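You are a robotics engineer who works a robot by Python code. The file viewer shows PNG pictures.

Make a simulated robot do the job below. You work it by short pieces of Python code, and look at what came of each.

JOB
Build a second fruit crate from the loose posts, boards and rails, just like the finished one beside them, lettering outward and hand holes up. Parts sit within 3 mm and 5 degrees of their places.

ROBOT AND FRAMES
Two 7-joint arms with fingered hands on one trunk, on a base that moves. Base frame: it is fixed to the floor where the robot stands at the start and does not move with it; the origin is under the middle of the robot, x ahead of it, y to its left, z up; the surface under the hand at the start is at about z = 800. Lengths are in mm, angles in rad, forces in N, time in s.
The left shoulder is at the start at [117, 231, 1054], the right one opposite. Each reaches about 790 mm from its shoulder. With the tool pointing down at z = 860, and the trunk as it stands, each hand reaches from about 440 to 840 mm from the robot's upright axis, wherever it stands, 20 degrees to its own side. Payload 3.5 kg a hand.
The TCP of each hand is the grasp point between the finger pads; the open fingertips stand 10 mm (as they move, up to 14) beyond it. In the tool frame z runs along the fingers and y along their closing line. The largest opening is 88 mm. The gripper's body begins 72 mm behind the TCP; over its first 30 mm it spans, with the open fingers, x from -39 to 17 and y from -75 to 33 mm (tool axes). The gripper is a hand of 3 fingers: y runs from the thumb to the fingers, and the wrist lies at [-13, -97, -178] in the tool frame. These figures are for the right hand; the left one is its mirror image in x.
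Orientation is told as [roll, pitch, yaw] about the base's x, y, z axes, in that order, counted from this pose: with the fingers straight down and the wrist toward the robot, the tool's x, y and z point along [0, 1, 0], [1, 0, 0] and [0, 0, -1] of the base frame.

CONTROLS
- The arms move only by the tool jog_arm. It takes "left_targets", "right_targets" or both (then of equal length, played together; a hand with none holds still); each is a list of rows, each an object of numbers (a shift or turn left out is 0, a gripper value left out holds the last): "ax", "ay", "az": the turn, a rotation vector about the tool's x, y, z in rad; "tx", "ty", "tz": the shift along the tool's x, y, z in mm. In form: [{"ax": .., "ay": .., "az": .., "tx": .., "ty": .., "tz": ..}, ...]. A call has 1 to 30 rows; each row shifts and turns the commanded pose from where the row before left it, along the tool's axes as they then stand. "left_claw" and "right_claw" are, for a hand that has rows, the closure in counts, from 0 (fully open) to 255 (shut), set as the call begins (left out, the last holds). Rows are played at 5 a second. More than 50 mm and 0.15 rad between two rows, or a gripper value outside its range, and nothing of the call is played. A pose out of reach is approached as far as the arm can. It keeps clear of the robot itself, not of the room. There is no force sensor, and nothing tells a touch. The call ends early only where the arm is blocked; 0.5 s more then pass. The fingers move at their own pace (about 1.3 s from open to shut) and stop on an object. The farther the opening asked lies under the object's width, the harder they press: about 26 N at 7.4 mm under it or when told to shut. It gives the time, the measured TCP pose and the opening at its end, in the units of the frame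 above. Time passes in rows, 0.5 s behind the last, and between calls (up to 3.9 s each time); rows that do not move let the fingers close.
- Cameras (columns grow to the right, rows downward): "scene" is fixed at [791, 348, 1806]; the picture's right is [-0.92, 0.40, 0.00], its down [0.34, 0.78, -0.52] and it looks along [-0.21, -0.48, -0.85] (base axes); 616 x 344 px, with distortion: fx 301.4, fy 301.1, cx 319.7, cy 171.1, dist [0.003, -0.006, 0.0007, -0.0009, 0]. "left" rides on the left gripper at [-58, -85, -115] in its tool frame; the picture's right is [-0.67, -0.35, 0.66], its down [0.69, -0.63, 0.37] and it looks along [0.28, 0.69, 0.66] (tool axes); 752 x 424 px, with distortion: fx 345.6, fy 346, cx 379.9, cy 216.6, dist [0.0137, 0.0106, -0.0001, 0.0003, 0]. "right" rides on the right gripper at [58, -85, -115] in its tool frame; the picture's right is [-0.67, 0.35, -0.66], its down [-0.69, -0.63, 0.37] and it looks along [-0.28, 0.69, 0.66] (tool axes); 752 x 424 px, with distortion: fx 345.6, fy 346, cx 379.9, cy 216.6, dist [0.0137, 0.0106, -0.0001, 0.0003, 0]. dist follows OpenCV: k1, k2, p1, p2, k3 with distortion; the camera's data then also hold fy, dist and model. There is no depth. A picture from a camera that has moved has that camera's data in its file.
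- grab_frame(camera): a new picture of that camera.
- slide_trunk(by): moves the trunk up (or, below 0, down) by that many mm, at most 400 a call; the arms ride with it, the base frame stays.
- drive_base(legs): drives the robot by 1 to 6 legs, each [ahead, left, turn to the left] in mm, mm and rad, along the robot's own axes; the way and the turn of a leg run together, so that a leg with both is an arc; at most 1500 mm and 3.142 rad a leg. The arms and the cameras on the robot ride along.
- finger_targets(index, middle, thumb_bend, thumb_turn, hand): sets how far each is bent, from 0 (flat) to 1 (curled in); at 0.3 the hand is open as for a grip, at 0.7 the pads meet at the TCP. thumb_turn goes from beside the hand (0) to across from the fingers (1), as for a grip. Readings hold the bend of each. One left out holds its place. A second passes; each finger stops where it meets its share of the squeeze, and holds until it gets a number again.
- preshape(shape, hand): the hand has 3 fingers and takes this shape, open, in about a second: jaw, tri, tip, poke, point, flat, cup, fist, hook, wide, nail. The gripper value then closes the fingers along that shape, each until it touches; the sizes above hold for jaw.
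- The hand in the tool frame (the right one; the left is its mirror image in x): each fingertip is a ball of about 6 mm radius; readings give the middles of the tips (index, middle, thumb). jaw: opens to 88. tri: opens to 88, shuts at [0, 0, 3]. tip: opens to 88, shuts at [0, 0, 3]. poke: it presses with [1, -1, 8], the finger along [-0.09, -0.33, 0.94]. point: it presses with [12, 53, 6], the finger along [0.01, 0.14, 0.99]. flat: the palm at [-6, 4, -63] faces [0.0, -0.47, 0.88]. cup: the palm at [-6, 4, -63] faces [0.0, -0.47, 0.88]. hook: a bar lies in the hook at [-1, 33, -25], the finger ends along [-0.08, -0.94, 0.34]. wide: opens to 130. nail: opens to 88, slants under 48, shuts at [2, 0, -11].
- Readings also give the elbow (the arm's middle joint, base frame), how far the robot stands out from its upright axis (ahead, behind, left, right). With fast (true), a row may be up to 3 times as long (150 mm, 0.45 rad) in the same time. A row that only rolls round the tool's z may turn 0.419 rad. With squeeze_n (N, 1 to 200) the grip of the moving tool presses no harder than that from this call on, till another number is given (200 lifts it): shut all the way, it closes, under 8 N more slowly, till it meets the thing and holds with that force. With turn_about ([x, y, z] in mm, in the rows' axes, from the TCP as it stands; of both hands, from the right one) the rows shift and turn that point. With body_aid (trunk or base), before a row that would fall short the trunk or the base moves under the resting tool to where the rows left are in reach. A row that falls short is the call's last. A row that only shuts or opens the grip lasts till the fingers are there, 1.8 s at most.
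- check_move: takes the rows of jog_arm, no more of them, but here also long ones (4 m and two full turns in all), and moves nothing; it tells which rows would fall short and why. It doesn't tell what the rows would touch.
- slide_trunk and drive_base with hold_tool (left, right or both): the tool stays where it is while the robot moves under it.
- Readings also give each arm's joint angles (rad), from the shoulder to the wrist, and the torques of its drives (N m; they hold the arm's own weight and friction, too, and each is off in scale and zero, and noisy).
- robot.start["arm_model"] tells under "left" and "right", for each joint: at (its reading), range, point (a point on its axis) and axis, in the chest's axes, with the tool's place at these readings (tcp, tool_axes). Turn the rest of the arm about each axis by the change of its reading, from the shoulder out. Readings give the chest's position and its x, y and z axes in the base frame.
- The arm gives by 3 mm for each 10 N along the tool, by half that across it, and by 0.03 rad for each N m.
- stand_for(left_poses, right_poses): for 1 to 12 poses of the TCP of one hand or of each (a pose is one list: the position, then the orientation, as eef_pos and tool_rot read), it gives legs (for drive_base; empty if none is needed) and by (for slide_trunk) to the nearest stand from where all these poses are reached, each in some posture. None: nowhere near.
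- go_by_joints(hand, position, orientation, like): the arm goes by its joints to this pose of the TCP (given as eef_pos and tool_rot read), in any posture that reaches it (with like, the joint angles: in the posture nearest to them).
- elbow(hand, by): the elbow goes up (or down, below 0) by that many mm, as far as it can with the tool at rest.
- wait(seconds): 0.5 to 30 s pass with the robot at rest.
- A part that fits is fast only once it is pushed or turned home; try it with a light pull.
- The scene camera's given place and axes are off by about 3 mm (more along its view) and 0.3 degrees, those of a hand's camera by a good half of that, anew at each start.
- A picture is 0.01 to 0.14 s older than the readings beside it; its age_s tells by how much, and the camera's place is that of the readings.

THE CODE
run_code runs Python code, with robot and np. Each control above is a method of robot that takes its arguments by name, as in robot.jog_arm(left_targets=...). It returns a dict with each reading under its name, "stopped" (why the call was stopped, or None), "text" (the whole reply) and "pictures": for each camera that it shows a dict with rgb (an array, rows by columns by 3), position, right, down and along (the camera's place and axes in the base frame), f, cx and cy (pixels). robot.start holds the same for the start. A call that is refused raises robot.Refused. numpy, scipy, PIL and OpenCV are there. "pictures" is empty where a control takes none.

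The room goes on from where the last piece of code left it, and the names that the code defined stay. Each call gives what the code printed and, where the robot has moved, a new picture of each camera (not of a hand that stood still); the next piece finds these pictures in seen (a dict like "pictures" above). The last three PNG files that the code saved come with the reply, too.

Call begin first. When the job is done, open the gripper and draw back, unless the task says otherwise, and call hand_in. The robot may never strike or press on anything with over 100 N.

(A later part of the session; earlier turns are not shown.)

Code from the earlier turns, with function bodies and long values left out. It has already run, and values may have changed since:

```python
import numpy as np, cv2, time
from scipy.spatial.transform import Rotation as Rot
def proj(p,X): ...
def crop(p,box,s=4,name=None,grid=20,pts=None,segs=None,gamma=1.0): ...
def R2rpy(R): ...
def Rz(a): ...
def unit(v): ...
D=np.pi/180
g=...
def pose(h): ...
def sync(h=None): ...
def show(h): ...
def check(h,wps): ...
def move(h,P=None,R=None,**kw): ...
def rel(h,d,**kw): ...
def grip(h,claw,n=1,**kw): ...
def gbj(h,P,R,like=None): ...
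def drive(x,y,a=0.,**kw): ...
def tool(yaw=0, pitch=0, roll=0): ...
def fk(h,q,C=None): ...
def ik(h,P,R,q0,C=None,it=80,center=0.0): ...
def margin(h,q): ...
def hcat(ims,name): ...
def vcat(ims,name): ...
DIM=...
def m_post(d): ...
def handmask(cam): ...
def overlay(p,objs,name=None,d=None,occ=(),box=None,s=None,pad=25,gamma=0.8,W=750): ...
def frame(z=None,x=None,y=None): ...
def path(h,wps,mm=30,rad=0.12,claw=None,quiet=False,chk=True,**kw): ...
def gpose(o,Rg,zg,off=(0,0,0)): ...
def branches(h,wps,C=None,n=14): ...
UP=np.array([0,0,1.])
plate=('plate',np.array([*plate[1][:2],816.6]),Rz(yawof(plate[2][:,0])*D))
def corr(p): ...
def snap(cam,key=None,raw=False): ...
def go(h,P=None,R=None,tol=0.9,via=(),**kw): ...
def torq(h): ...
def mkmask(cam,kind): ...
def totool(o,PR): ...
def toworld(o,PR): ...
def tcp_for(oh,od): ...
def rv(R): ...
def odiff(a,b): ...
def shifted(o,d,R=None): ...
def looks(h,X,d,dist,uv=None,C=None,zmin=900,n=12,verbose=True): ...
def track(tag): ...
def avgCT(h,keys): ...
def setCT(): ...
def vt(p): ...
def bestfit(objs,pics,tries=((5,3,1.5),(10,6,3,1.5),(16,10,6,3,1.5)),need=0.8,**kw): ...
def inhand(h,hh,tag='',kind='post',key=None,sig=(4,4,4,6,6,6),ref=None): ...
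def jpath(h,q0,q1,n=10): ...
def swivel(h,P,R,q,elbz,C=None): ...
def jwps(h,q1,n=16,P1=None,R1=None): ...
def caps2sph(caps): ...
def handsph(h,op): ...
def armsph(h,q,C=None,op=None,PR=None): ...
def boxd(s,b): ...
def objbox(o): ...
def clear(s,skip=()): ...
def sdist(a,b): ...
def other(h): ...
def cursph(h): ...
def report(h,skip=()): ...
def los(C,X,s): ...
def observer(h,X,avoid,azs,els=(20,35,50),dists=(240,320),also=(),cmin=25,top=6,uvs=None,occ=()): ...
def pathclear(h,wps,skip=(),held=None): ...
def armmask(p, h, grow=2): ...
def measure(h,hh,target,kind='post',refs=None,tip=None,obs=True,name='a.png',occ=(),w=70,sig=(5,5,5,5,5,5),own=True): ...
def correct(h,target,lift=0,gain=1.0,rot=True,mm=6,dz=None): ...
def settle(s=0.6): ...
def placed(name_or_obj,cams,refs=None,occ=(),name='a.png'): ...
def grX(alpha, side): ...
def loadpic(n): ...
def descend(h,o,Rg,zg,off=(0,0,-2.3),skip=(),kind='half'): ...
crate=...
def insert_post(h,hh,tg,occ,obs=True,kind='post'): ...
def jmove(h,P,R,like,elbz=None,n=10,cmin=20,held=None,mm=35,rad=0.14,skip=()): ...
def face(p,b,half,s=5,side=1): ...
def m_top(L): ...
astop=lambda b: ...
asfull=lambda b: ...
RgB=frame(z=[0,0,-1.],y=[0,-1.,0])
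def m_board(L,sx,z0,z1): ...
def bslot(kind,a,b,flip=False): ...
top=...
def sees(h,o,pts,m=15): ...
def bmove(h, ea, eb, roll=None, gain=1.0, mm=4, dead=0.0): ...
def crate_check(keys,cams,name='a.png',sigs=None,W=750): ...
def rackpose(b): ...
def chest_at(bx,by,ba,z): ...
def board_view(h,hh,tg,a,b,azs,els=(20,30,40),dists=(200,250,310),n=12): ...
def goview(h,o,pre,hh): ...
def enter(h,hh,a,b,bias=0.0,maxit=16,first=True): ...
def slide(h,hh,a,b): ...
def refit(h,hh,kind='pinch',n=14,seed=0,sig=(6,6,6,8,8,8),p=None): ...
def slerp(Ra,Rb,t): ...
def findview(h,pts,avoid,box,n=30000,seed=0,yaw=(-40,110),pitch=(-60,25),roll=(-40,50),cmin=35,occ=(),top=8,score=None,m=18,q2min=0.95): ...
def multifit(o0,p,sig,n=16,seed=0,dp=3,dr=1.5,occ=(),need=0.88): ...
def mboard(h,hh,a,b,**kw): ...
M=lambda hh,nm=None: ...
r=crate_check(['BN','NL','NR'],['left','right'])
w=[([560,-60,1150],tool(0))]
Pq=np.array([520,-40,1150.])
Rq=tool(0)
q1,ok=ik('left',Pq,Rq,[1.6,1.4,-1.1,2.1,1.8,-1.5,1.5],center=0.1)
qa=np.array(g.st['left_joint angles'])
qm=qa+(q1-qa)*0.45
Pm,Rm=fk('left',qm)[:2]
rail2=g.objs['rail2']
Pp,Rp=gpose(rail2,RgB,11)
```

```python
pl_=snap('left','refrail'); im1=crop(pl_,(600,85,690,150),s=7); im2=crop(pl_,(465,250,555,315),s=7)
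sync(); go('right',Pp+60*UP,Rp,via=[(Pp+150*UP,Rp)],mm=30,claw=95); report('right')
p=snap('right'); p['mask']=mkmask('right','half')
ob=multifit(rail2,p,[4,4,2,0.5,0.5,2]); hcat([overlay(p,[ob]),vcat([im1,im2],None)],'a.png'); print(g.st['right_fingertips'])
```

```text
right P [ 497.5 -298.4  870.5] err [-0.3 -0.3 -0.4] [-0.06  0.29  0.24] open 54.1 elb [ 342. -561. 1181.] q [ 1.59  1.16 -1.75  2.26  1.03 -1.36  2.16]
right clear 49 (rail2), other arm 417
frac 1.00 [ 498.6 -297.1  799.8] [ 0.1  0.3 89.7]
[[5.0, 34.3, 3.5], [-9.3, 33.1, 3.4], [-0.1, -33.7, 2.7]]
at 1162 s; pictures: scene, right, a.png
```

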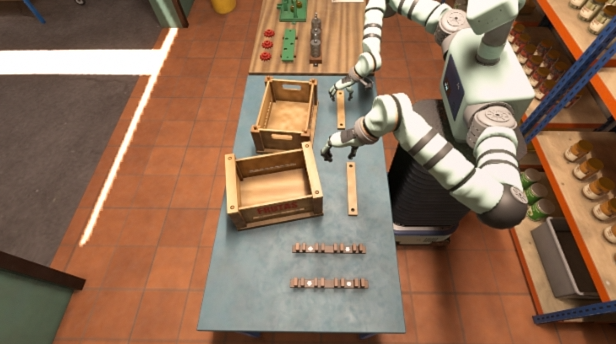

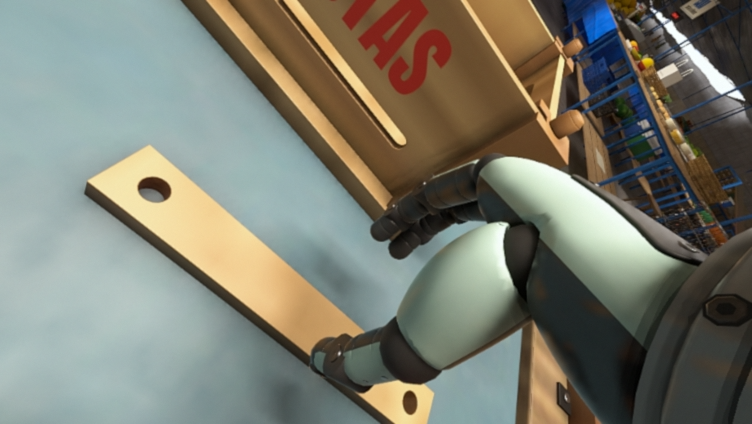

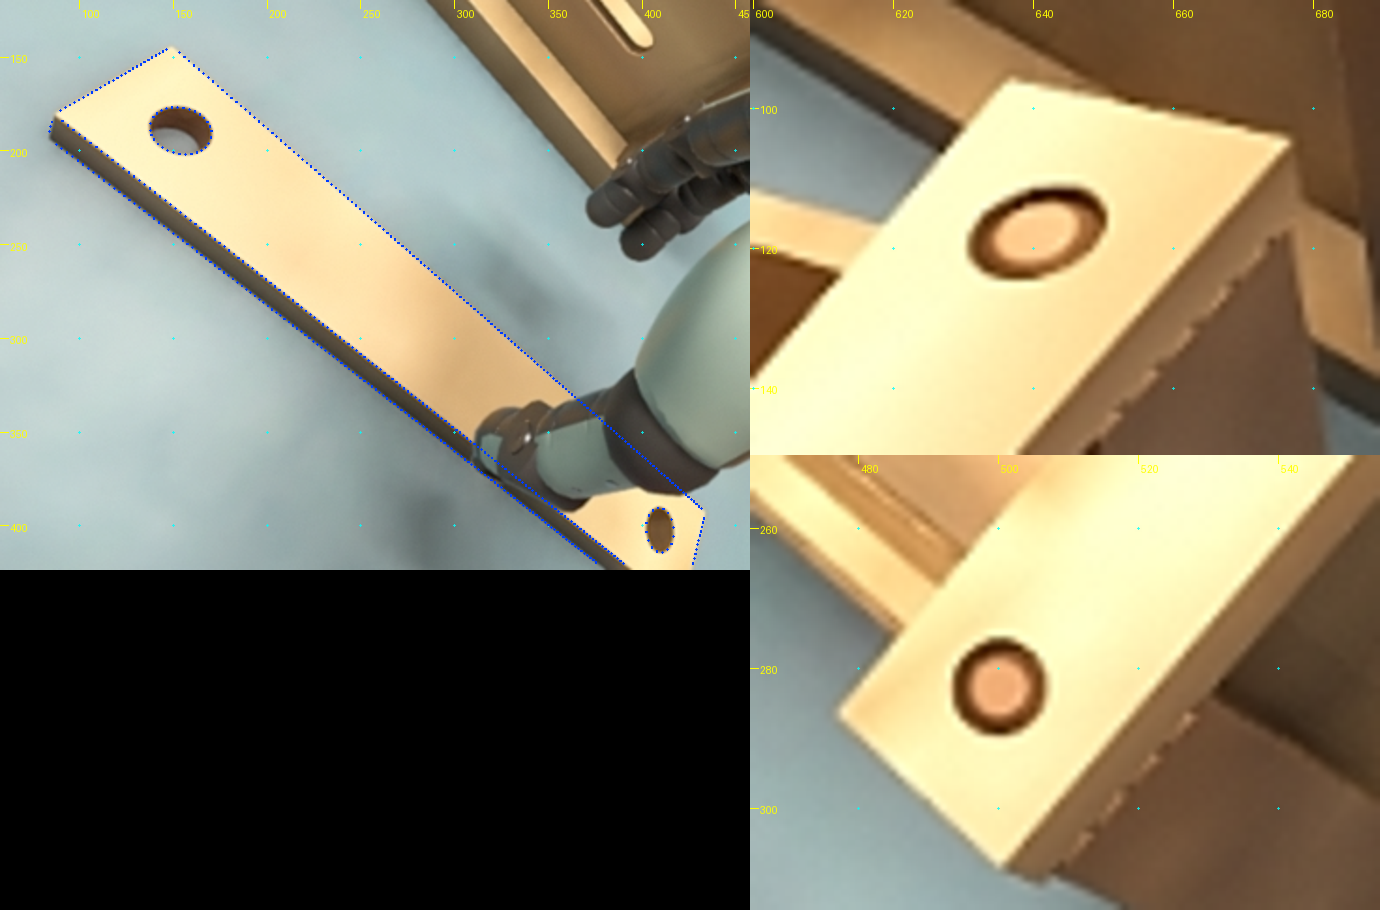

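```python
Rg=RgB
hh=descend('right',ob,Rg,11.5,off=(1,0,0),skip=['rail2','table'],kind='half')
print(hh[1].round(1),rv(hh[2]@Rg).round(2)); show('right')
```

```text
to go [ -0.7   0.2 -25.7] frac 0.99
to go [ 0.5 -0.4  0.3] frac 0.98
tcp in part frame [ 1.4  0.5 11.2]
right clear 51 (NR), other arm 453
[-1.4  0.6 11.2] [-0.23  0.17 -0.23]
right P [ 496.9 -297.   811. ] err [-1.3 -0.6 -0.8] [-0.18  0.29 -0.17] open 54.1 elb [ 356. -550. 1140.] q [ 1.46  1.06 -1.79  2.16  0.87 -1.33  2.22]
at 1166 s; pictures: scene, right
```

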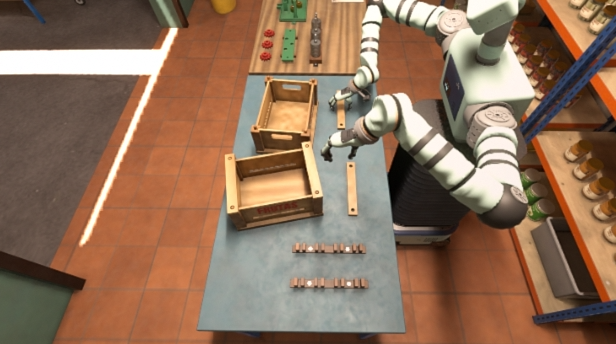

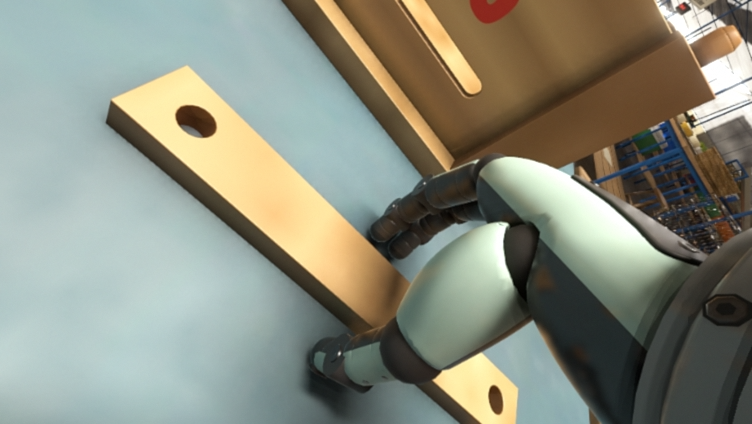

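```python
grip('right',255,squeeze_n=8); settle(0.8); print(g.st['right_fingertips'],g.st['right_opening'])
hh=refit('right',hh,kind='post',n=5)
sync('right'); rel('right',[0,0,10],mm=4,quiet=True); settle(0.8)
hh=refit('right',hh,kind='post',n=8); settle(2.0)
hh=refit('right',hh,kind='post',n=8); print(g.st['right_fingertips'])
overlay(g.last,[toworld(hh,vt(g.last))],'a.png'); show('right')
```

```text
right open 28.0 tips [[5.2, 19.2, 2.9], [-8.9, 18.8, 2.6], [0.3, -21.0, 1.6]] bend [0.59, 0.58, 0.57, 1.0]
[[5.0, 17.5, 2.6], [-10.2, 19.5, 2.7], [0.1, -21.9, 3.7]] 27.6
frac 0.99 held [-1.5 -1.2 11.2] [-0.38  0.21 -0.4 ] tcp in part [ 1.5 -1.3 11.1] open 27.6
frac 0.98 held [-1.3 -1.4 11.1] [-0.47  2.03 -0.16] tcp in part [ 1.7 -1.5 11. ] open 27.3
frac 0.97 held [-1.3 -1.4 11.1] [-0.47  2.03 -0.16] tcp in part [ 1.7 -1.5 11. ] open 27.3
[[5.0, 17.5, 2.6], [-10.2, 19.5, 2.7], [0.1, -21.9, 3.7]]
right P [ 498.6 -298.2  820.1] err [ 1.7 -1.2 -0.9] [0. 0. 0.] open 27.3 elb [ 351. -553. 1149.] q [ 1.48  1.08 -1.78  2.17  0.9  -1.33  2.21]
at 1172 s; pictures: scene, right, a.png
```

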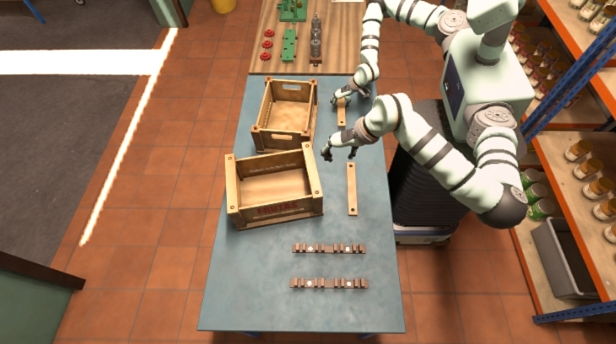

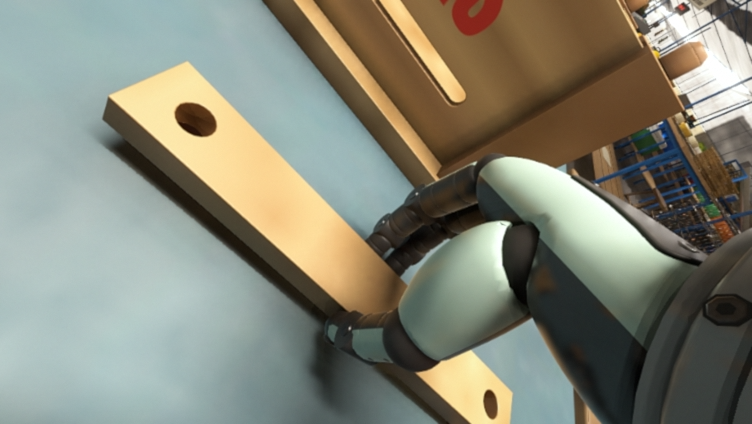

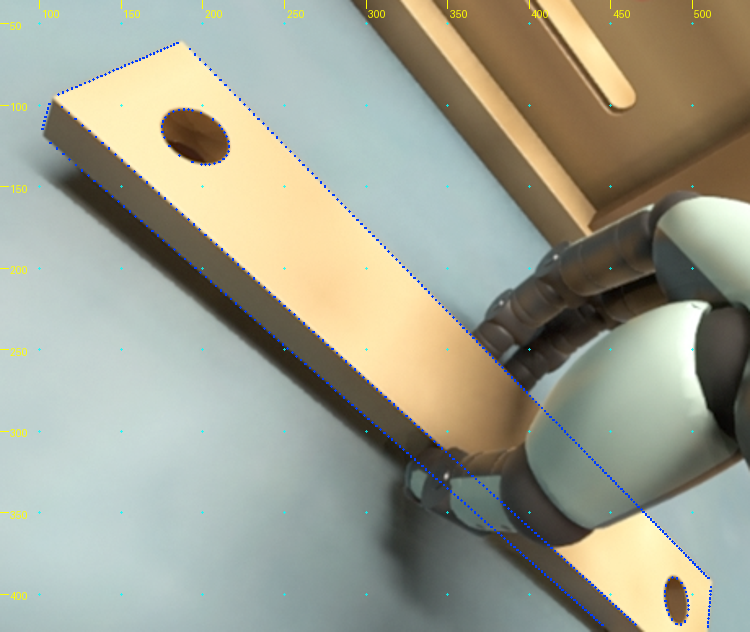

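```python
g.objs.pop('rail2')
rel('right',[0,0,60],mm=10,quiet=True); hh=refit('right',hh,kind='post',n=6)
rel('right',[0,0,130],mm=15); hh=refit('right',hh,kind='post',n=6)
def rslot(a,b): A,B=top(a),top(b); x=unit(B-A); x[2]=0; return ('rail',(A+B)/2,frame(z=UP,x=x))
tg=rslot('FR','NR'); print(tg[1].round(1),rv(tg[2]).round(1),np.linalg.norm(top('FR')-top('NR')))
Ps,Rs=tcp_for(hh,tg); print(Ps.round(1),(R2rpy(Rs)/D).round(1))
for bx,by,ba,cz in [(70,-130,0,1140),(70,-200,0,1140),(80,-250,0,1140),(50,-200,12,1140),(50,-260,15,1140),(45,-300,18,1140),(70,-200,0,1100)]:
    C=chest_at(bx,by,ba,cz); out=[]
    for dz in (60,0):
        q,ok=ik('right',Ps+dz*UP,Rs,[1.4,.9,-.7,1.0,2.2,-1.8,-0.3],C,center=0.3); pts=fk('right',q,C)[2]
        out.append((ok,round(float(margin('right',q)),2),q.round(2).tolist(),pts[3].round(0).tolist(),round(clear(armsph('right',q,C,op=30)[-30:])[0])))
    print(bx,by,ba,cz); [print('   ',o) for o in out]
```

```text
frac 0.99 held [-1.1 -1.2 11.2] [-0.84  1.95  0.  ] tcp in part [ 1.5 -1.3 11.2] open 27.3
right P [ 496.6 -298.1 1011.1] err [-0.3 -1.1  0.1] [-0.   -0.11  0.  ] open 27.3 elb [ 306. -571. 1263.] q [ 1.9   1.32 -1.62  2.33  1.54 -1.44  1.98]
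frac 0.98 held [-1.1 -1.2 11.2] [-0.85  2.2   0.06] tcp in part [ 1.6 -1.3 11.1] open 27.3
[ 709.4 -335.4  936.5] [  0.   0. 175.] 185.19432754446171
[ 708.  -333.9  947.6] [-2.2  0.9 85. ]
70 -130 0 1140
    (True, 0.7, [1.38, 0.66, -0.42, 0.83, 2.16, -2.04, -0.46], [433.0, -464.0, 1105.0], 168)
    (True, 0.8, [1.28, 0.62, -0.4, 0.83, 2.06, -1.94, -0.58], [426.0, -463.0, 1071.0], 115)
70 -200 0 1140
    (True, 0.78, [1.41, 0.56, -0.47, 0.87, 2.08, -1.95, -0.4], [441.0, -503.0, 1102.0], 168)
    (True, 0.84, [1.31, 0.53, -0.47, 0.87, 1.99, -1.84, -0.51], [434.0, -503.0, 1069.0], 115)
80 -250 0 1140
    (True, 0.82, [1.43, 0.51, -0.53, 0.94, 2.04, -1.87, -0.32], [454.0, -536.0, 1099.0], 156)
    (True, 0.88, [1.32, 0.48, -0.54, 0.94, 1.95, -1.76, -0.43], [447.0, -537.0, 1066.0], 115)
50 -200 12 1140
    (True, 0.67, [1.23, 0.88, -0.45, 1.09, 2.19, -1.9, -0.32], [452.0, -526.0, 1092.0], 157)
    (True, 0.78, [1.12, 0.84, -0.42, 1.1, 2.09, -1.8, -0.43], [444.0, -525.0, 1059.0], 115)
50 -260 15 1140
    (True, 0.73, [1.23, 0.87, -0.49, 1.17, 2.13, -1.82, -0.24], [470.0, -561.0, 1091.0], 134)
    (True, 0.83, [1.12, 0.83, -0.47, 1.17, 2.04, -1.72, -0.35], [461.0, -562.0, 1058.0], 108)
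45 -300 18 1140
    (True, 0.77, [1.23, 0.87, -0.5, 1.18, 2.1, -1.78, -0.2], [480.0, -578.0, 1091.0], 124)
    (True, 0.86, [1.12, 0.83, -0.49, 1.19, 2.0, -1.67, -0.3], [471.0, -580.0, 1058.0], 101)
70 -200 0 1100
    (True, 0.67, [1.5, 0.64, -0.51, 0.97, 2.19, -1.99, -0.28], [454.0, -517.0, 1079.0], 151)
    (True, 0.77, [1.38, 0.62, -0.51, 1.01, 2.1, -1.89, -0.37], [447.0, -521.0, 1043.0], 115)
at 1176 s; pictures: scene, right
```

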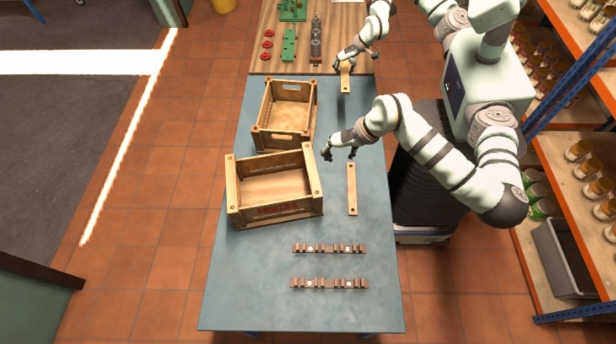

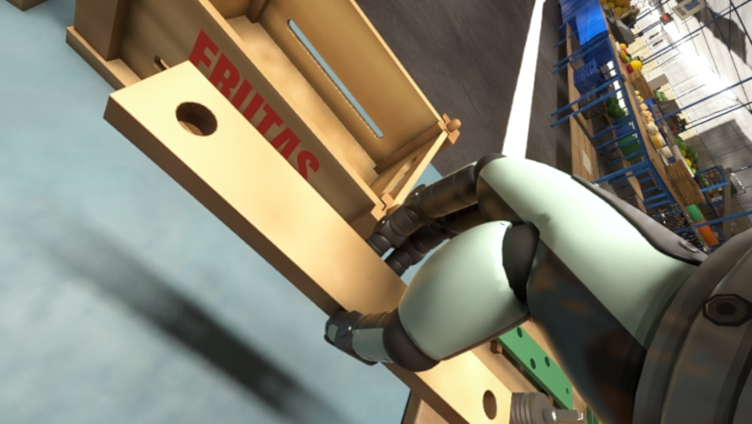

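```python
drive(68,-235,0.); hh=refit('right',hh,kind='post',n=6)
Ph,Rh=tcp_for(hh,shifted(tg,[0,0,38]))
w=[([620,-370,1025],Rz(-45*D)@Rh),(Ph+30*UP,Rh),(Ph,Rh)]
sync(); print(check('right',w+[tcp_for(hh,shifted(tg,[0,0,-10]))])[:150]); c=pathclear('right',w,held=hh)
assert c and c>15
go('right',Ph,Rh,via=w[:-1],mm=15,rad=0.08); hh=refit('right',hh,kind='post',n=6); report('right')
```

```text
base [  65.382 -234.328    0.004]
frac 0.97 held [-1.1 -1.  11.1] [-0.13  0.6   1.12] tcp in part [ 1.2 -1.  11.1] open 27.9
every row is in reach
right fingertips at the last pose, as now bent (base frame): [[516.0, -576.0, 934.0], [527.0, -582.0, 935.0], [499.0, -612.0, 93
path clear 24 (FR), other arm 345
right P [ 708.  -335.7  985.9] err [-0.3 -1.4  0.3] [ 0.06 -0.21  0.18] open 27.2 elb [ 438. -530. 1153.] q [ 1.59  0.62 -1.13  0.75  2.49 -1.56 -0.66]
frac 0.96 held [-1.2 -1.6 11.4] [1.07 0.27 1.29] tcp in part [ 1.2 -1.3 11.4] open 27.2
right clear 43 (BR), other arm 391
at 1185 s; pictures: scene, right, left
```

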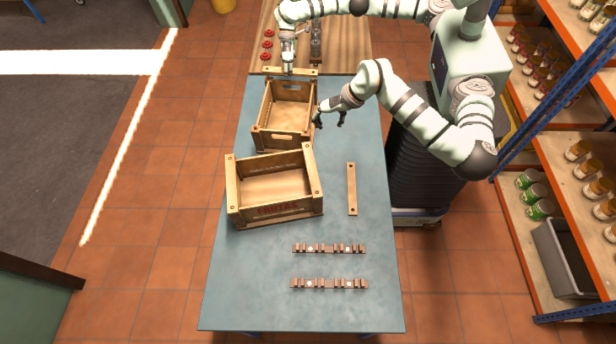

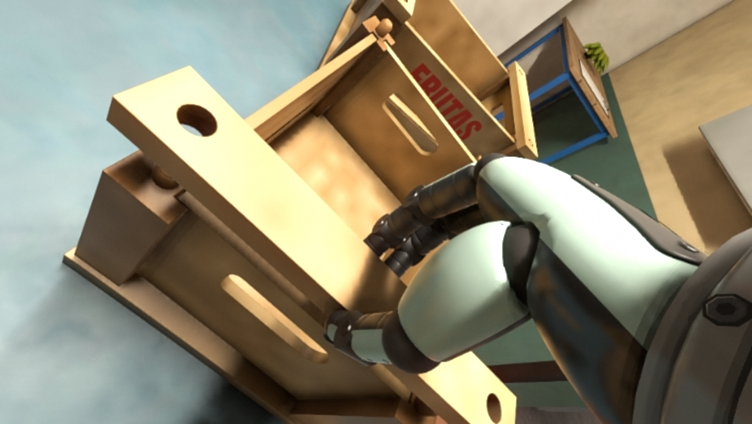

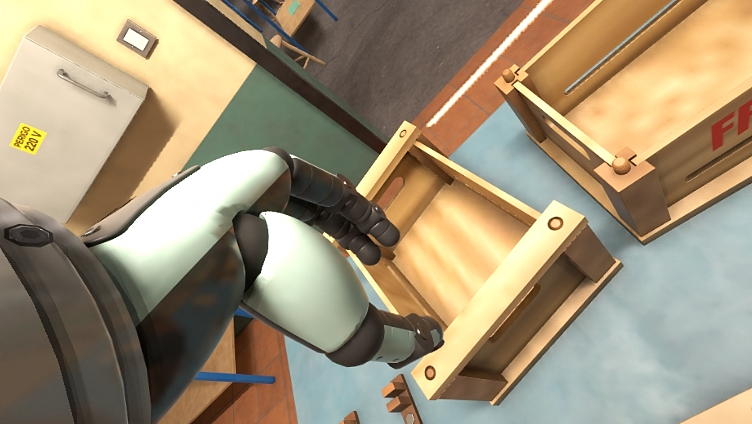

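```python
Ps,Rs=tcp_for(hh,tg); qs_,_=ik('right',Ps,Rs,g.st['right_joint angles'])
avoid=np.vstack([cursph('right'),armsph('right',qs_,op=55)])
g.objs['held']=toworld(hh,pose('right'))
pts=[top('NR'),top('FR'),top('NR')+40*UP,top('FR')+40*UP]
cand=findview('left',pts,avoid,([500,-290,960],[760,-60,1120]),n=120000,q2min=0.5,top=10,cmin=42,yaw=(-130,40),pitch=(-70,20),roll=(-60,50),seed=2,score=lambda c: np.linalg.norm(c-top('FR'))*0.7+np.linalg.norm(c-top('NR'))*0.3+0.7*max(0,c[2]-1000))
g.objs.pop('held')
for i,oo in enumerate(cand):
    print(i,check('left',[(oo['P']+[-30,40,80],oo['R']),(oo['P'],oo['R'])])[:100].replace('\n',' '), fk('left',oo['q'])[2][[3,5]].round(0).tolist())
```

```text
0 score 305 clear 50 P [ 600. -235. 1011.] rpy [ 49. -61. -57.] cam [ 457. -246.  951.] [ 1.18  0.66 -1.4   2.03 -0.3  -1.61  1.84]
1 score 307 clear 45 P [ 624. -250. 1014.] rpy [  9. -47. -14.] cam [ 475. -292. 1024.] [ 1.36  0.57 -1.28  1.97  0.42 -1.85  2.04]
2 score 311 clear 42 P [ 681. -194.  985.] rpy [ 47. -36. -91.] cam [ 558. -102.  965.] [ 1.17  0.92 -1.13  1.65  0.31  0.02  0.36]
3 score 315 clear 46 P [ 710. -204. 1006.] rpy [ 15. -43. -76.] cam [ 594. -101. 1018.] [ 1.7   0.86 -1.82  1.33  0.74  0.56  0.51]
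4 score 317 clear 43 P [ 579. -226.  972.] rpy [-22. -67.  15.] cam [ 435. -278.  943.] [ 0.94  0.5  -1.3   1.96 -0.39 -1.84  2.3 ]
5 score 318 clear 46 P [ 581. -201.  980.] rpy [ 30. -64. -28.] cam [ 441. -249.  933.] [ 1.07  0.6  -1.4   2.04 -0.2  -1.95  2.04]
6 score 319 clear 42 P [ 684. -221. 1046.] rpy [  39.  -47. -100.] cam [ 585. -104. 1019.] [ 1.59  0.92 -1.6   1.43  0.62  0.62  0.24]
7 score 319 clear 44 P [ 582. -223.  985.] rpy [ 23. -69. -30.] cam [ 438. -255.  934.] [ 1.04  0.61 -1.37  2.01 -0.4  -1.74  2.07]
8 score 321 clear 54 P [ 580. -230. 1001.] rpy [ 21. -68. -28.] cam [ 435. -263.  953.] [ 1.09  0.59 -1.37  2.05 -0.29 -1.8   2.06]
9 score 321 clear 46 P [ 691. -210. 1016.] rpy [ 18. -47. -84.] cam [ 585.  -95. 1015.] [ 1.65  0.89 -1.76  1.35  0.64  0.66  0.47]
0 every row is in reach left fingertips at the last pose, as now bent (base frame): [[455.0, -476.0, 1 [[397.0, 112.0, 1032.0], [409.0, -172.0, 988.0]]
1 every row is in reach left fingertips at the last pose, as now bent (base frame): [[482.0, -498.0, 1 [[425.0, 70.0, 1073.0], [431.0, -217.0, 1066.0]]
2 every row is in reach left fingertips at the last pose, as now bent (base frame): [[532.0, -476.0, 9 [[375.0, 177.0, 1073.0], [563.0, -37.0, 1035.0]]
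3 every row is in reach left fingertips at the last pose, as now bent (base frame): [[557.0, -496.0, 1 [[417.0, 123.0, 1186.0], [631.0, -28.0, 1068.0]]
4 every row is in reach left fingertips at the last pose, as now bent (base frame): [[447.0, -449.0, 9 [[358.0, 87.0, 957.0], [380.0, -199.0, 944.0]]
5 every row is in reach left fingertips at the last pose, as now bent (base frame): [[457.0, -434.0, 1 [[381.0, 104.0, 996.0], [380.0, -181.0, 962.0]]
6 every row is in reach left fingertips at the last pose, as now bent (base frame): [[521.0, -497.0, 1 [[408.0, 145.0, 1165.0], [616.0, -32.0, 1075.0]]
7 every row is in reach left fingertips at the last pose, as now bent (base frame): [[446.0, -453.0, 1 [[374.0, 109.0, 990.0], [387.0, -176.0, 954.0]]
8 every row is in reach left fingertips at the last pose, as now bent (base frame): [[442.0, -459.0, 1 [[385.0, 101.0, 1002.0], [384.0, -185.0, 974.0]]
9 every row is in reach left fingertips at the last pose, as now bent (base frame): [[535.0, -491.0, 1 [[413.0, 133.0, 1176.0], [626.0, -23.0, 1063.0]]
at 1185 s; pictures: scene
```

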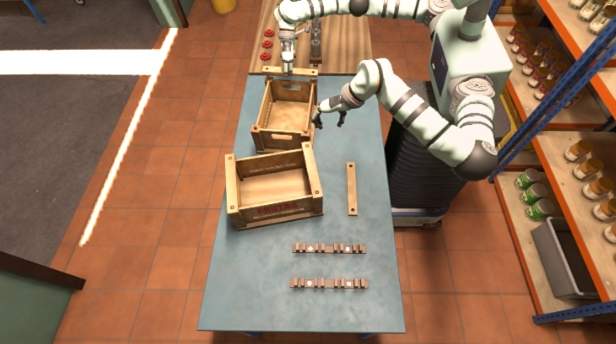

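```python
def m_postp(d):
    s,b=m_post(d); L=d['pl']
    return s,b
def mrail(h,hh,a,b,name='a.png',w=45,kind='post',held=True):
    p=snap(h); p['mask']=mkmask(h,kind); q=snap(other(h)); q['mask']=mkmask(other(h),'mid')|handmask(other(h))|armmask(q,h); g.raw=(p,q)
    bn={('FR','NR'):'BR',('NR','FR'):'BR'}.get((a,b),'BL')
    refs=[g.objs[a],g.objs[b],plate]; oc=[crate]+[v for k,v in g.objs.items() if k not in (a,b,'plate') and k[0] in 'FNB']
    o0=toworld(hh,vt(p))
    o,_,_=bestfit([o0],[p],sig=[[3,3,3,2,2,2]],occ=oc+refs,tries=((6,3,1.5),(14,8,4,1.5)),need=0.85); f0=g.frac
    if f0<0.8: o=[multifit(o0,p,[4,4,4,4,4,4],occ=oc+refs,dp=2,dr=3)]; f0=g.frac
    o,_,ps=bestfit([o[0]]+refs,[p,q],sig=[[2,2,2,1,1,1]]+[[0]*6]*3,camsig=[1.5,1.5,1.5,.2,.2,.2],occ=oc,tries=((4,2.5,1.5),(7,4,2.5,1.5)),need=0.85)
    cur=o[0]; g.cur=cur; g.ps=ps; g.tcpv=vt(ps[0]); h2=totool(cur,vt(ps[0]))
    tg=rslot(a,b); g.tg=tg; s=np.sign(cur[2][:,0]@tg[2][:,0]); E=[]
    for k,sg in ((a,-1),(b,1)): E.append((cur[1]+cur[2]@[s*sg*DIM['rh'],0,0]-top(k))@tg[2])
    g.E=np.array(E); Rr=cur[2]@(np.eye(3) if s>0 else Rz(np.pi)); g.rot=rv(tg[2].T@Rr); g.f0=f0
    print('t',g.st['t'],a,'(along,across,up)',g.E[0].round(2),b,g.E[1].round(2),'rot',g.rot.round(2),'inl %.2f'%f0,[(int(x),y) for x,y in g.inl],'open',g.st[h+'_opening'])
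    if name:
        ims=[]
        for pc in ps:
          for k in (a,b):
            u,v=proj(pc,top(k)+8*UP)
            if np.isfinite(u) and -10<u<762 and -10<v<434:
                ww=w if np.linalg.norm(top(k)-pc['position'])<300 else int(w*0.6)
                ims.append(overlay(pc,o,occ=oc,box=(int(u-ww),int(v-ww),int(u+ww),int(v+ww)),s=240/ww,gamma=0.65))
        if ims: hcat(ims,name)
    return h2
def rmove(h,ea,eb,roll=None,gain=1.0,mm=4):
    tg=g.tg; half=DIM['rh']; dE=np.zeros((2,3))
    for i,e in enumerate((ea,eb)):
        for j in range(3):
            if e[j] is not None:
                dE[i,j]=e[j]-g.E[i,j]
                if j<2: dE[i,j]*=gain
    d=dE.mean(0); w=np.array([0 if roll is None else (roll-g.rot[0])*D,-(dE[1,2]-dE[0,2])/(2*half),(dE[1,1]-dE[0,1])/(2*half)])
    dR=Rot.from_rotvec(tg[2]@w).as_matrix(); r=g.tcpv[0]-g.cur[1]
    sync(h); P,R=g.cmd[h]; move(h,P+tg[2]@d+dR@r-r,dR@R,mm=mm,rad=0.03,quiet=True,chk=False); settle(0.5)
goview('left',cand[0],[-30,40,80],hh)
hh=mrail('right',hh,'FR','NR')
```

```text
own ik fails at 0
Traceback (most recent call last):
  File "code170", line 37, in <module>
    goview('left',cand[0],[-30,40,80],hh)
    ~~~~~~^^^^^^^^^^^^^^^^^^^^^^^^^^^^^^^
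  File "code107", line 7, in goview
    if not c or c<25: raise RuntimeError('too close')
                      ^^^^^^^^^^^^^^^^^^^^^^^^^^^^^^^
RuntimeError: too close
at 1185 s; pictures: none, as the robot has not moved
```

```python
def viapath(h,oo,vias,hh=None,cmin=25):
    sync(); P0,R0r=g.cmd[h]; best=None
    if hh is not None: g.objs['held']=toworld(hh,pose(other(h)))
    try:
        for via,t,pre in vias:
            w=[(np.array(via,float),slerp(R0r,oo['R'],t)),(oo['P']+pre,oo['R']),(oo['P'],oo['R'])]
            c=pathclear(h,w)
            if c and c>cmin and 'every row' in check(h,w): best=w; break
    finally: g.objs.pop('held',None)
    return best
oo=cand[0]
w=viapath('left',oo,[([620,-60,1130],0.5,[0,30,60]),([640,-120,1100],0.6,[10,20,50]),([660,-20,1130],0.8,[20,40,50]),([600,-170,1100],0.3,[10,10,40])],hh)
print(w is not None)
if w is not None:
    path('left',w,mm=30,rad=0.12); report('left'); settle(0.5); hh=mrail('right',hh,'FR','NR')
```

```text
path clear 50 (BN), other arm 89
True
left P [ 598.7 -237.1 1010.4] err [-1.5 -2.3 -0.6] [ 0.01 -0.02 -0.05] open 39.3 elb [ 406.  111. 1049.] q [ 1.24  0.68 -1.46  2.05 -0.26 -1.67  1.9 ]
left clear 50 (BN), other arm 91
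t 1188.6 FR (along,across,up) [-0.16  2.57 36.49] NR [ 0.14  1.85 34.75] rot [ 0.88  0.61 -0.23] inl 0.96 [(651, 756), (211, 299)] open 27.2
at 1189 s; pictures: scene, left, a.png
```

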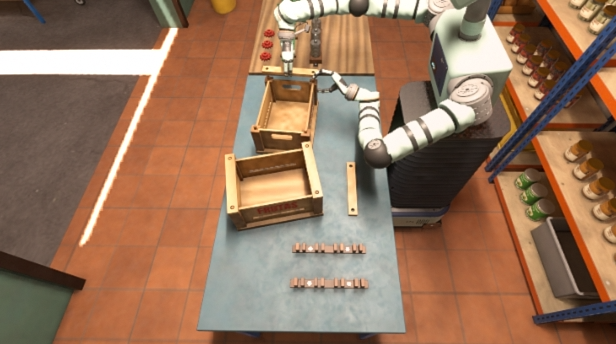

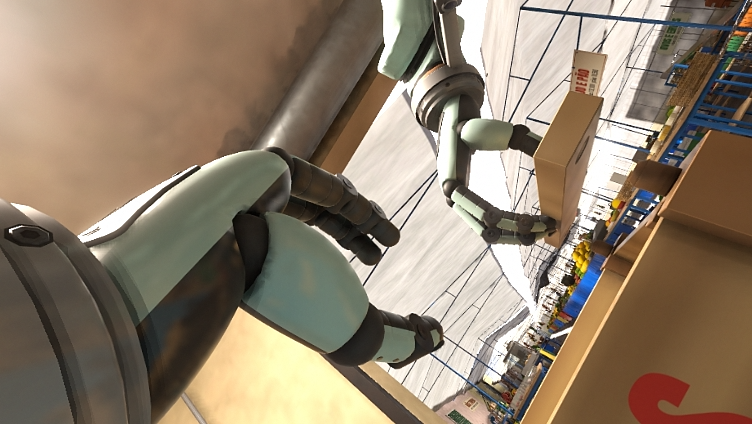

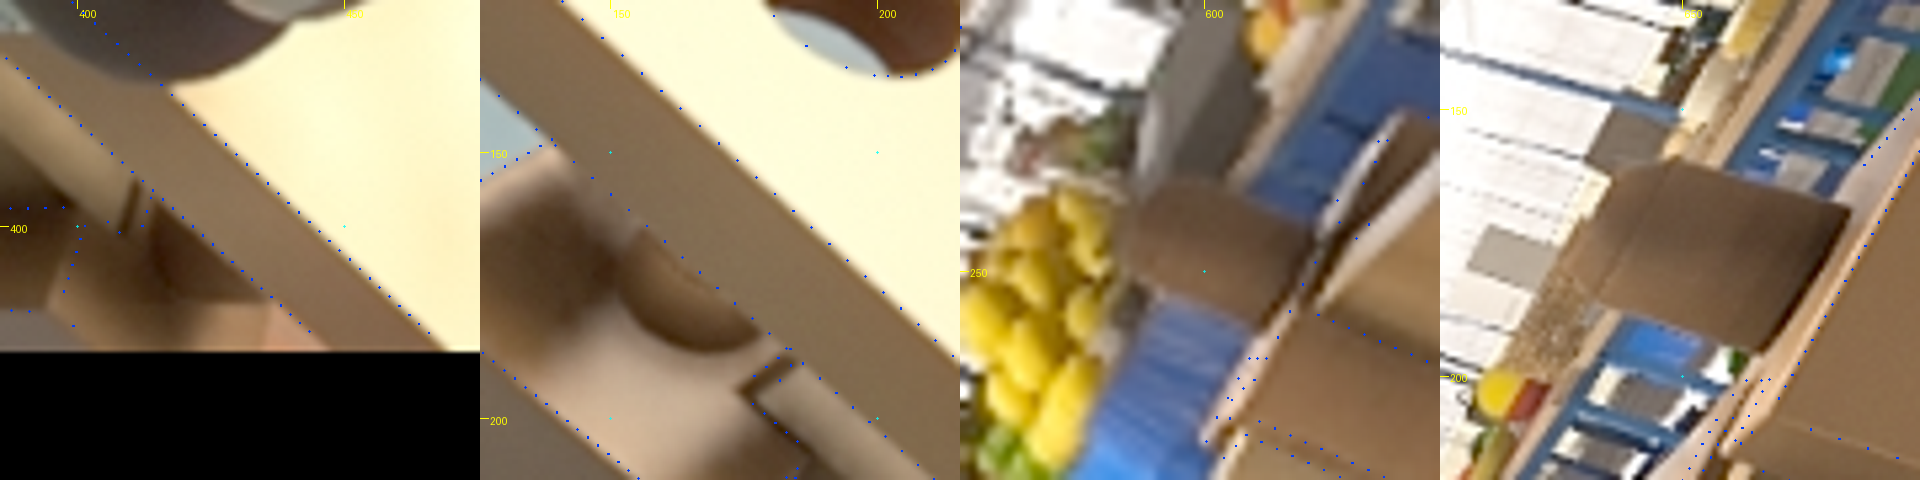

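```python
p,q=g.raw
keys=['FR','NR','BR']; oc=[crate]+[v for k,v in g.objs.items() if k not in keys+['plate'] and k[0] in 'FNB']
o,_,ps=bestfit([g.cur]+[g.objs[k] for k in keys]+[plate],[p,q],sig=[[2,2,2,1,1,1]]+[[1.5,1.5,1.5,.5,.5,1.5]]*3+[[1,1,0.3,0,0,.3]],camsig=[1.5,1.5,1.5,.2,.2,.2],occ=oc,tries=((4,2.5,1.5),(7,4,2.5,1.5)),need=0.95)
print(g.inl); print(g.x[:42].reshape(-1,6).round(2))
hcat([overlay(ps[0],o,occ=oc,W=950,gamma=0.65),overlay(ps[1],o,occ=oc,W=950,gamma=0.65)],'a.png')
```

```text
[(np.int64(790), 906), (np.int64(264), 346)]
[[-0.29  0.05  0.39 -0.03  0.16  0.19]
 [-1.15  0.23 -0.33  0.09 -0.08 -0.09]
 [ 0.11 -0.15  0.91  0.1  -0.2  -0.8 ]
 [-0.39 -0.42  0.61 -0.17  0.09  0.06]
 [-0.11  0.3   0.03  0.    0.   -0.04]
 [-0.14 -0.02 -1.56  0.14  0.07 -0.12]
 [ 1.98 -0.34 -0.68  0.07 -0.09  0.15]]
at 1189 s; pictures: a.png
```

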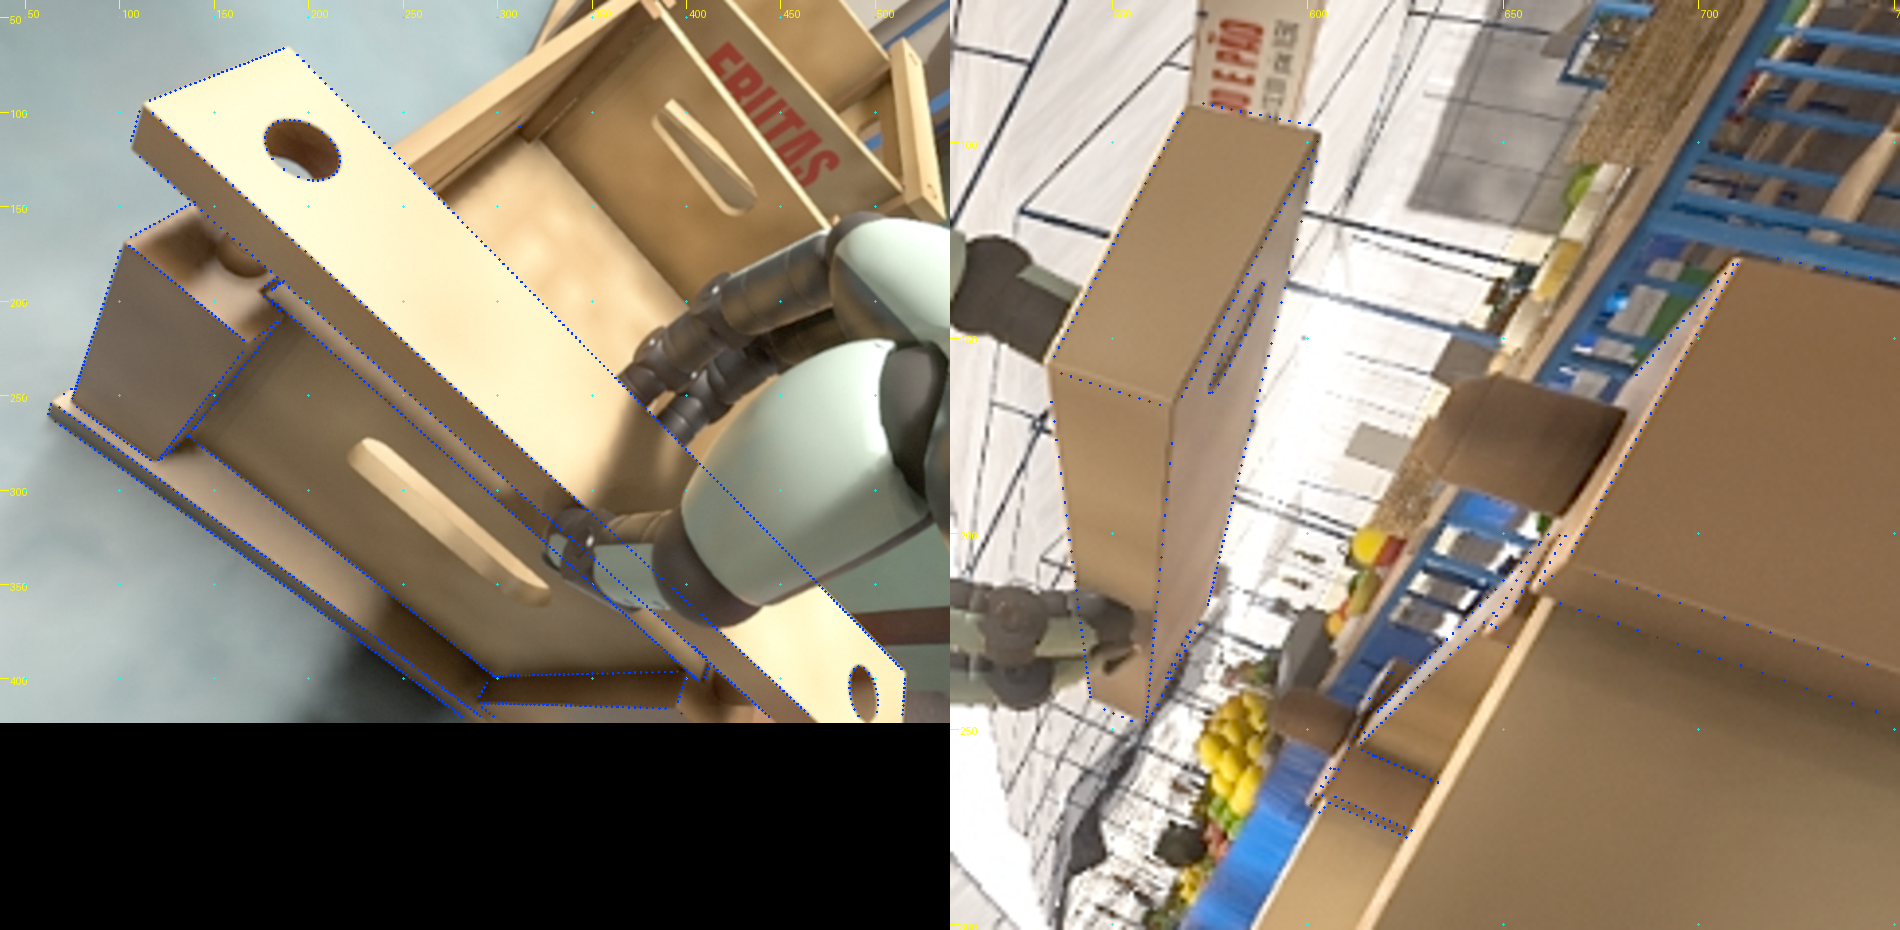

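```python
Mr=lambda hh,nm=None: mrail('right',hh,'FR','NR',name=nm)
rmove('right',(0,0,19),(0,0,19),roll=0,mm=6); hh=Mr(hh)
for k in range(4):
    if np.abs(g.E[:,:2]).max()<0.8 and abs(g.E[0,2]-g.E[1,2])<1.5 and abs(g.rot[0])<1.2: break
    rmove('right',(0,0,17.5),(0,0,17.5),roll=0,gain=0.85,mm=2); hh=Mr(hh)
hh=Mr(hh,'a.png'); T0=torq('right'); print(T0)
```

```text
t 1190.8 FR (along,across,up) [-1.1  -3.74 19.1 ] NR [-0.82  0.2  19.68] rot [-0.64 -0.11  1.22] inl 0.96 [(634, 724), (221, 315)] open 26.1
t 1191.9 FR (along,across,up) [ 0.05 -0.51 17.21] NR [ 0.37  0.54 16.32] rot [0.25 0.35 0.32] inl 0.92 [(661, 760), (195, 319)] open 26.0
t 1191.9 FR (along,across,up) [ 0.04 -0.51 17.19] NR [ 0.36  0.52 16.3 ] rot [0.28 0.36 0.32] inl 0.92 [(662, 760), (195, 319)] open 26.0
[16.46  4.42  4.53  0.4   0.34  0.31  0.  ]
at 1192 s; pictures: scene, right, a.png
```

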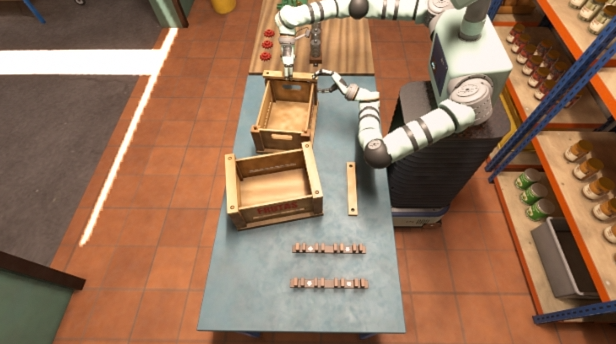

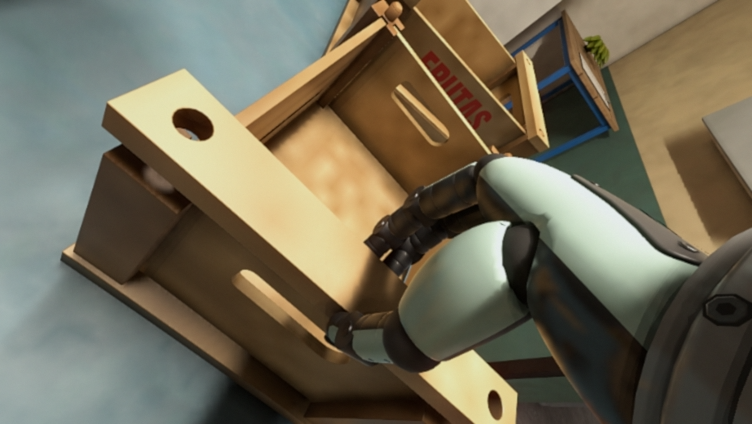

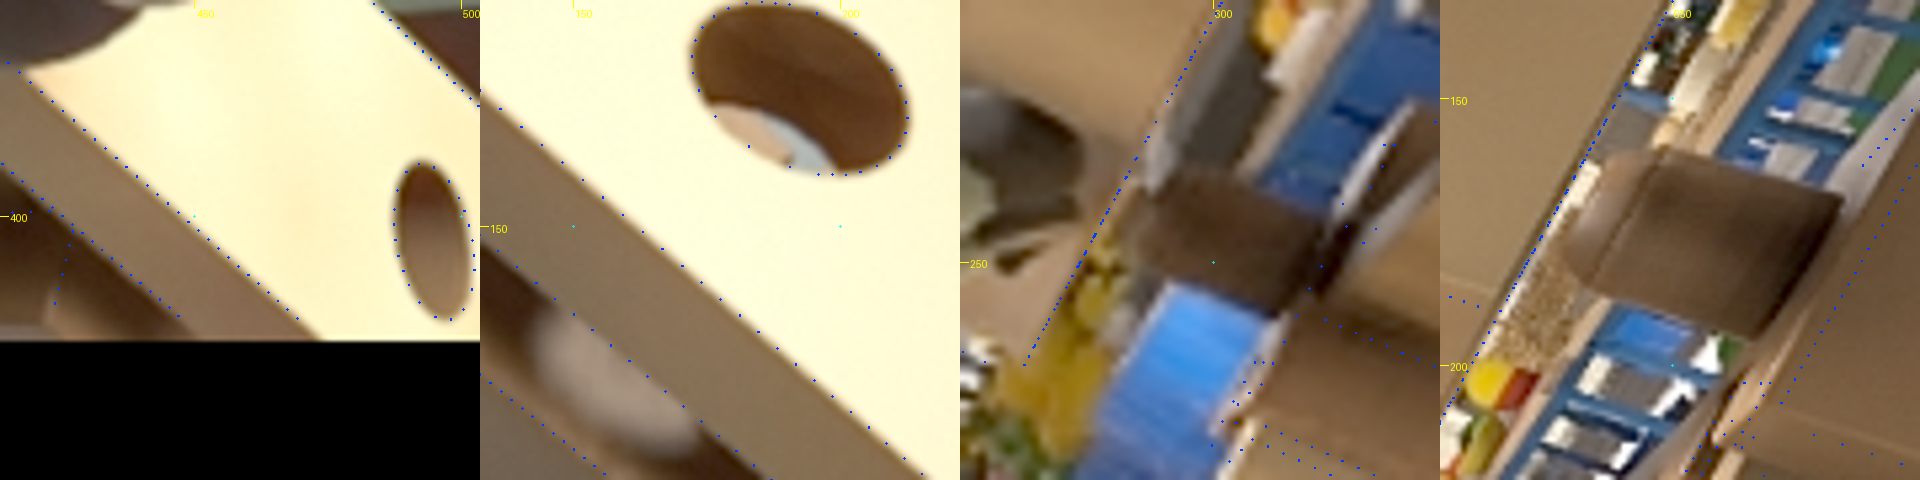

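```python
for k,dz in enumerate((5,4,4,4)):
    z0=g.E[:,2].copy()
    rel('right',[0,0,-dz],mm=2,quiet=True,chk=False); settle(0.5); hh=Mr(hh,'a.png')
    print('   dT',(torq('right')-T0).round(2),'tcp in part',(-hh[2].T@hh[1]).round(1),'cmd z %.1f'%g.cmd['right'][0][2],'z %.1f'%pose('right')[0][2])
    if (z0-g.E[:,2]).min()<dz-2.6: print('not following'); break
```

```text
t 1193.3 FR (along,across,up) [ 1.04  2.57 13.85] NR [ 1.24 -4.21 13.9 ] rot [-0.05  0.06 -2.1 ] inl 0.91 [(604, 747), (219, 292)] open 25.9
   dT [-2.07 -0.01 -1.13  0.27 -0.3  -0.09  0.  ] tcp in part [ 1.  -1.6 11.1] cmd z 960.7 z 962.0
not following
at 1193 s; pictures: scene, a.png
```

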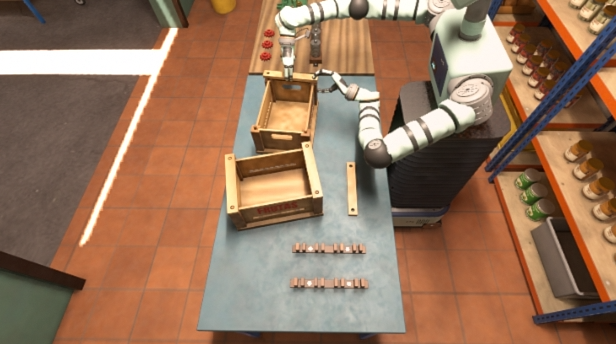

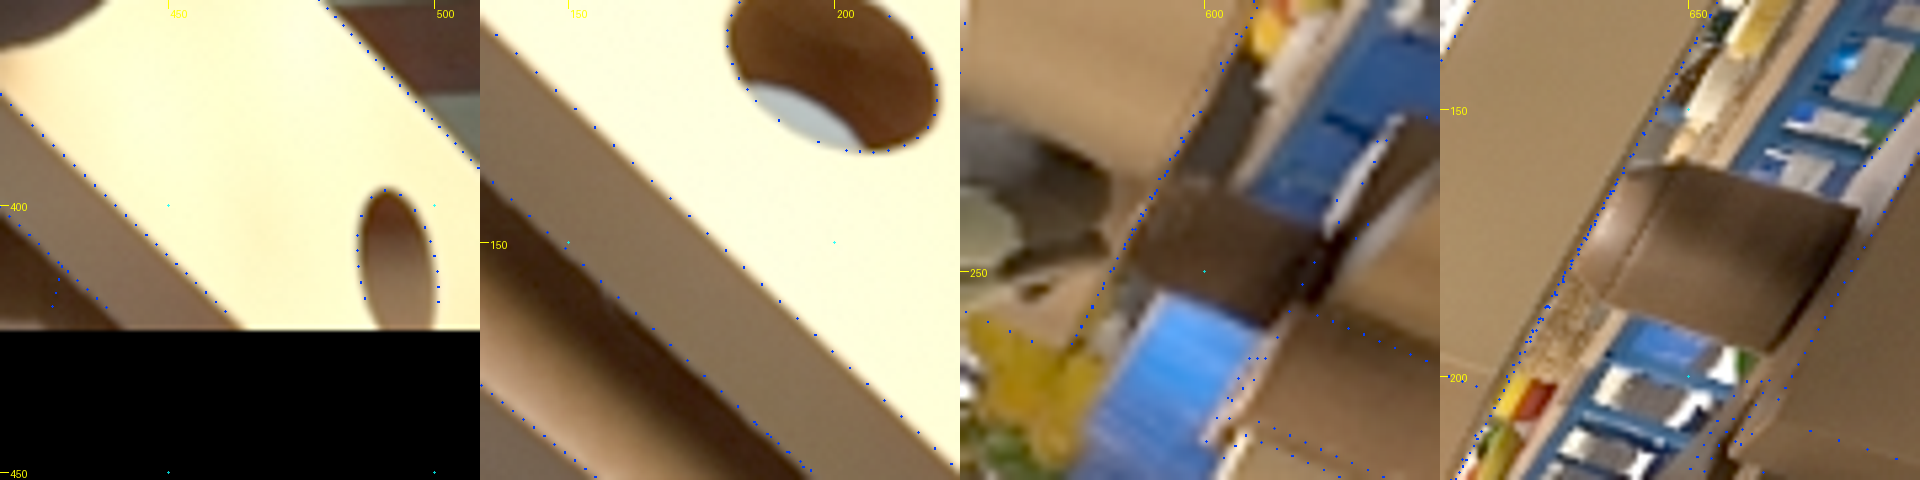

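```python
def rail_enter(h,hh,a,b,maxit=14):
    # b first (index 1), then a
    M=lambda hh,nm='a.png': mrail(h,hh,a,b,name=nm)
    for k in range(maxit):
        A,B=g.E
        if A[2]<11.5 and B[2]<11.5 and np.abs(g.E[:,:2]).max()<2.5: print('both on'); return hh,True
        if B[2]>11.8 or np.abs(B[:2]).max()>2.5:
            if np.hypot(*B[:2])<1.3 and abs(A[1])<3 and B[2]<17.5 and A[2]-B[2]>3: rel(h,[0,0,-(B[2]-9.5)],mm=4,quiet=True,chk=False); settle(0.5)
            else: rmove(h,(0,0,20.5),(0,0,15.3),gain=0.85,mm=3)
        else:
            if abs(A[1])<1.3 and A[2]>11.5: rmove(h,(None,None,8.5),(None,None,8),mm=4)
            else: rmove(h,(0,0,15.2),(0,0,9),gain=0.8,mm=3)
        hh=M(hh)
    return hh,False
rel('right',[0,0,3],mm=3,quiet=True,chk=False); settle(0.5); hh=Mr(hh)
hh,ok=rail_enter('right',hh,'FR','NR'); print(ok,(torq('right')-T0).round(2),'tcp in part',(-hh[2].T@hh[1]).round(1))
```

```text
t 1194.3 FR (along,across,up) [ 0.27  0.34 15.84] NR [ 0.57 -1.4  14.  ] rot [-0.22  0.65 -0.54] inl 0.94 [(641, 752), (195, 266)] open 25.4
t 1195.3 FR (along,across,up) [-0.09 -0.59 20.28] NR [ 0.14 -0.96 15.11] rot [-0.32  1.68 -0.11] inl 0.93 [(628, 756), (187, 242)] open 25.4
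t 1196.5 FR (along,across,up) [ 0.28 -0.34 14.61] NR [ 0.56 -0.37 10.9 ] rot [-0.34  1.23 -0.01] inl 0.94 [(634, 751), (171, 229)] open 25.4
t 1197.7 FR (along,across,up) [-0.63 -0.18  8.8 ] NR [-0.32  0.23  7.3 ] rot [-0.19  0.54  0.13] inl 0.90 [(598, 750), (163, 240)] open 25.4
both on
True [-0.06  0.21 -0.22  0.17 -0.04  0.1   0.03] tcp in part [ 1.4 -1.5 11.7]
at 1198 s; pictures: scene, right, a.png
```

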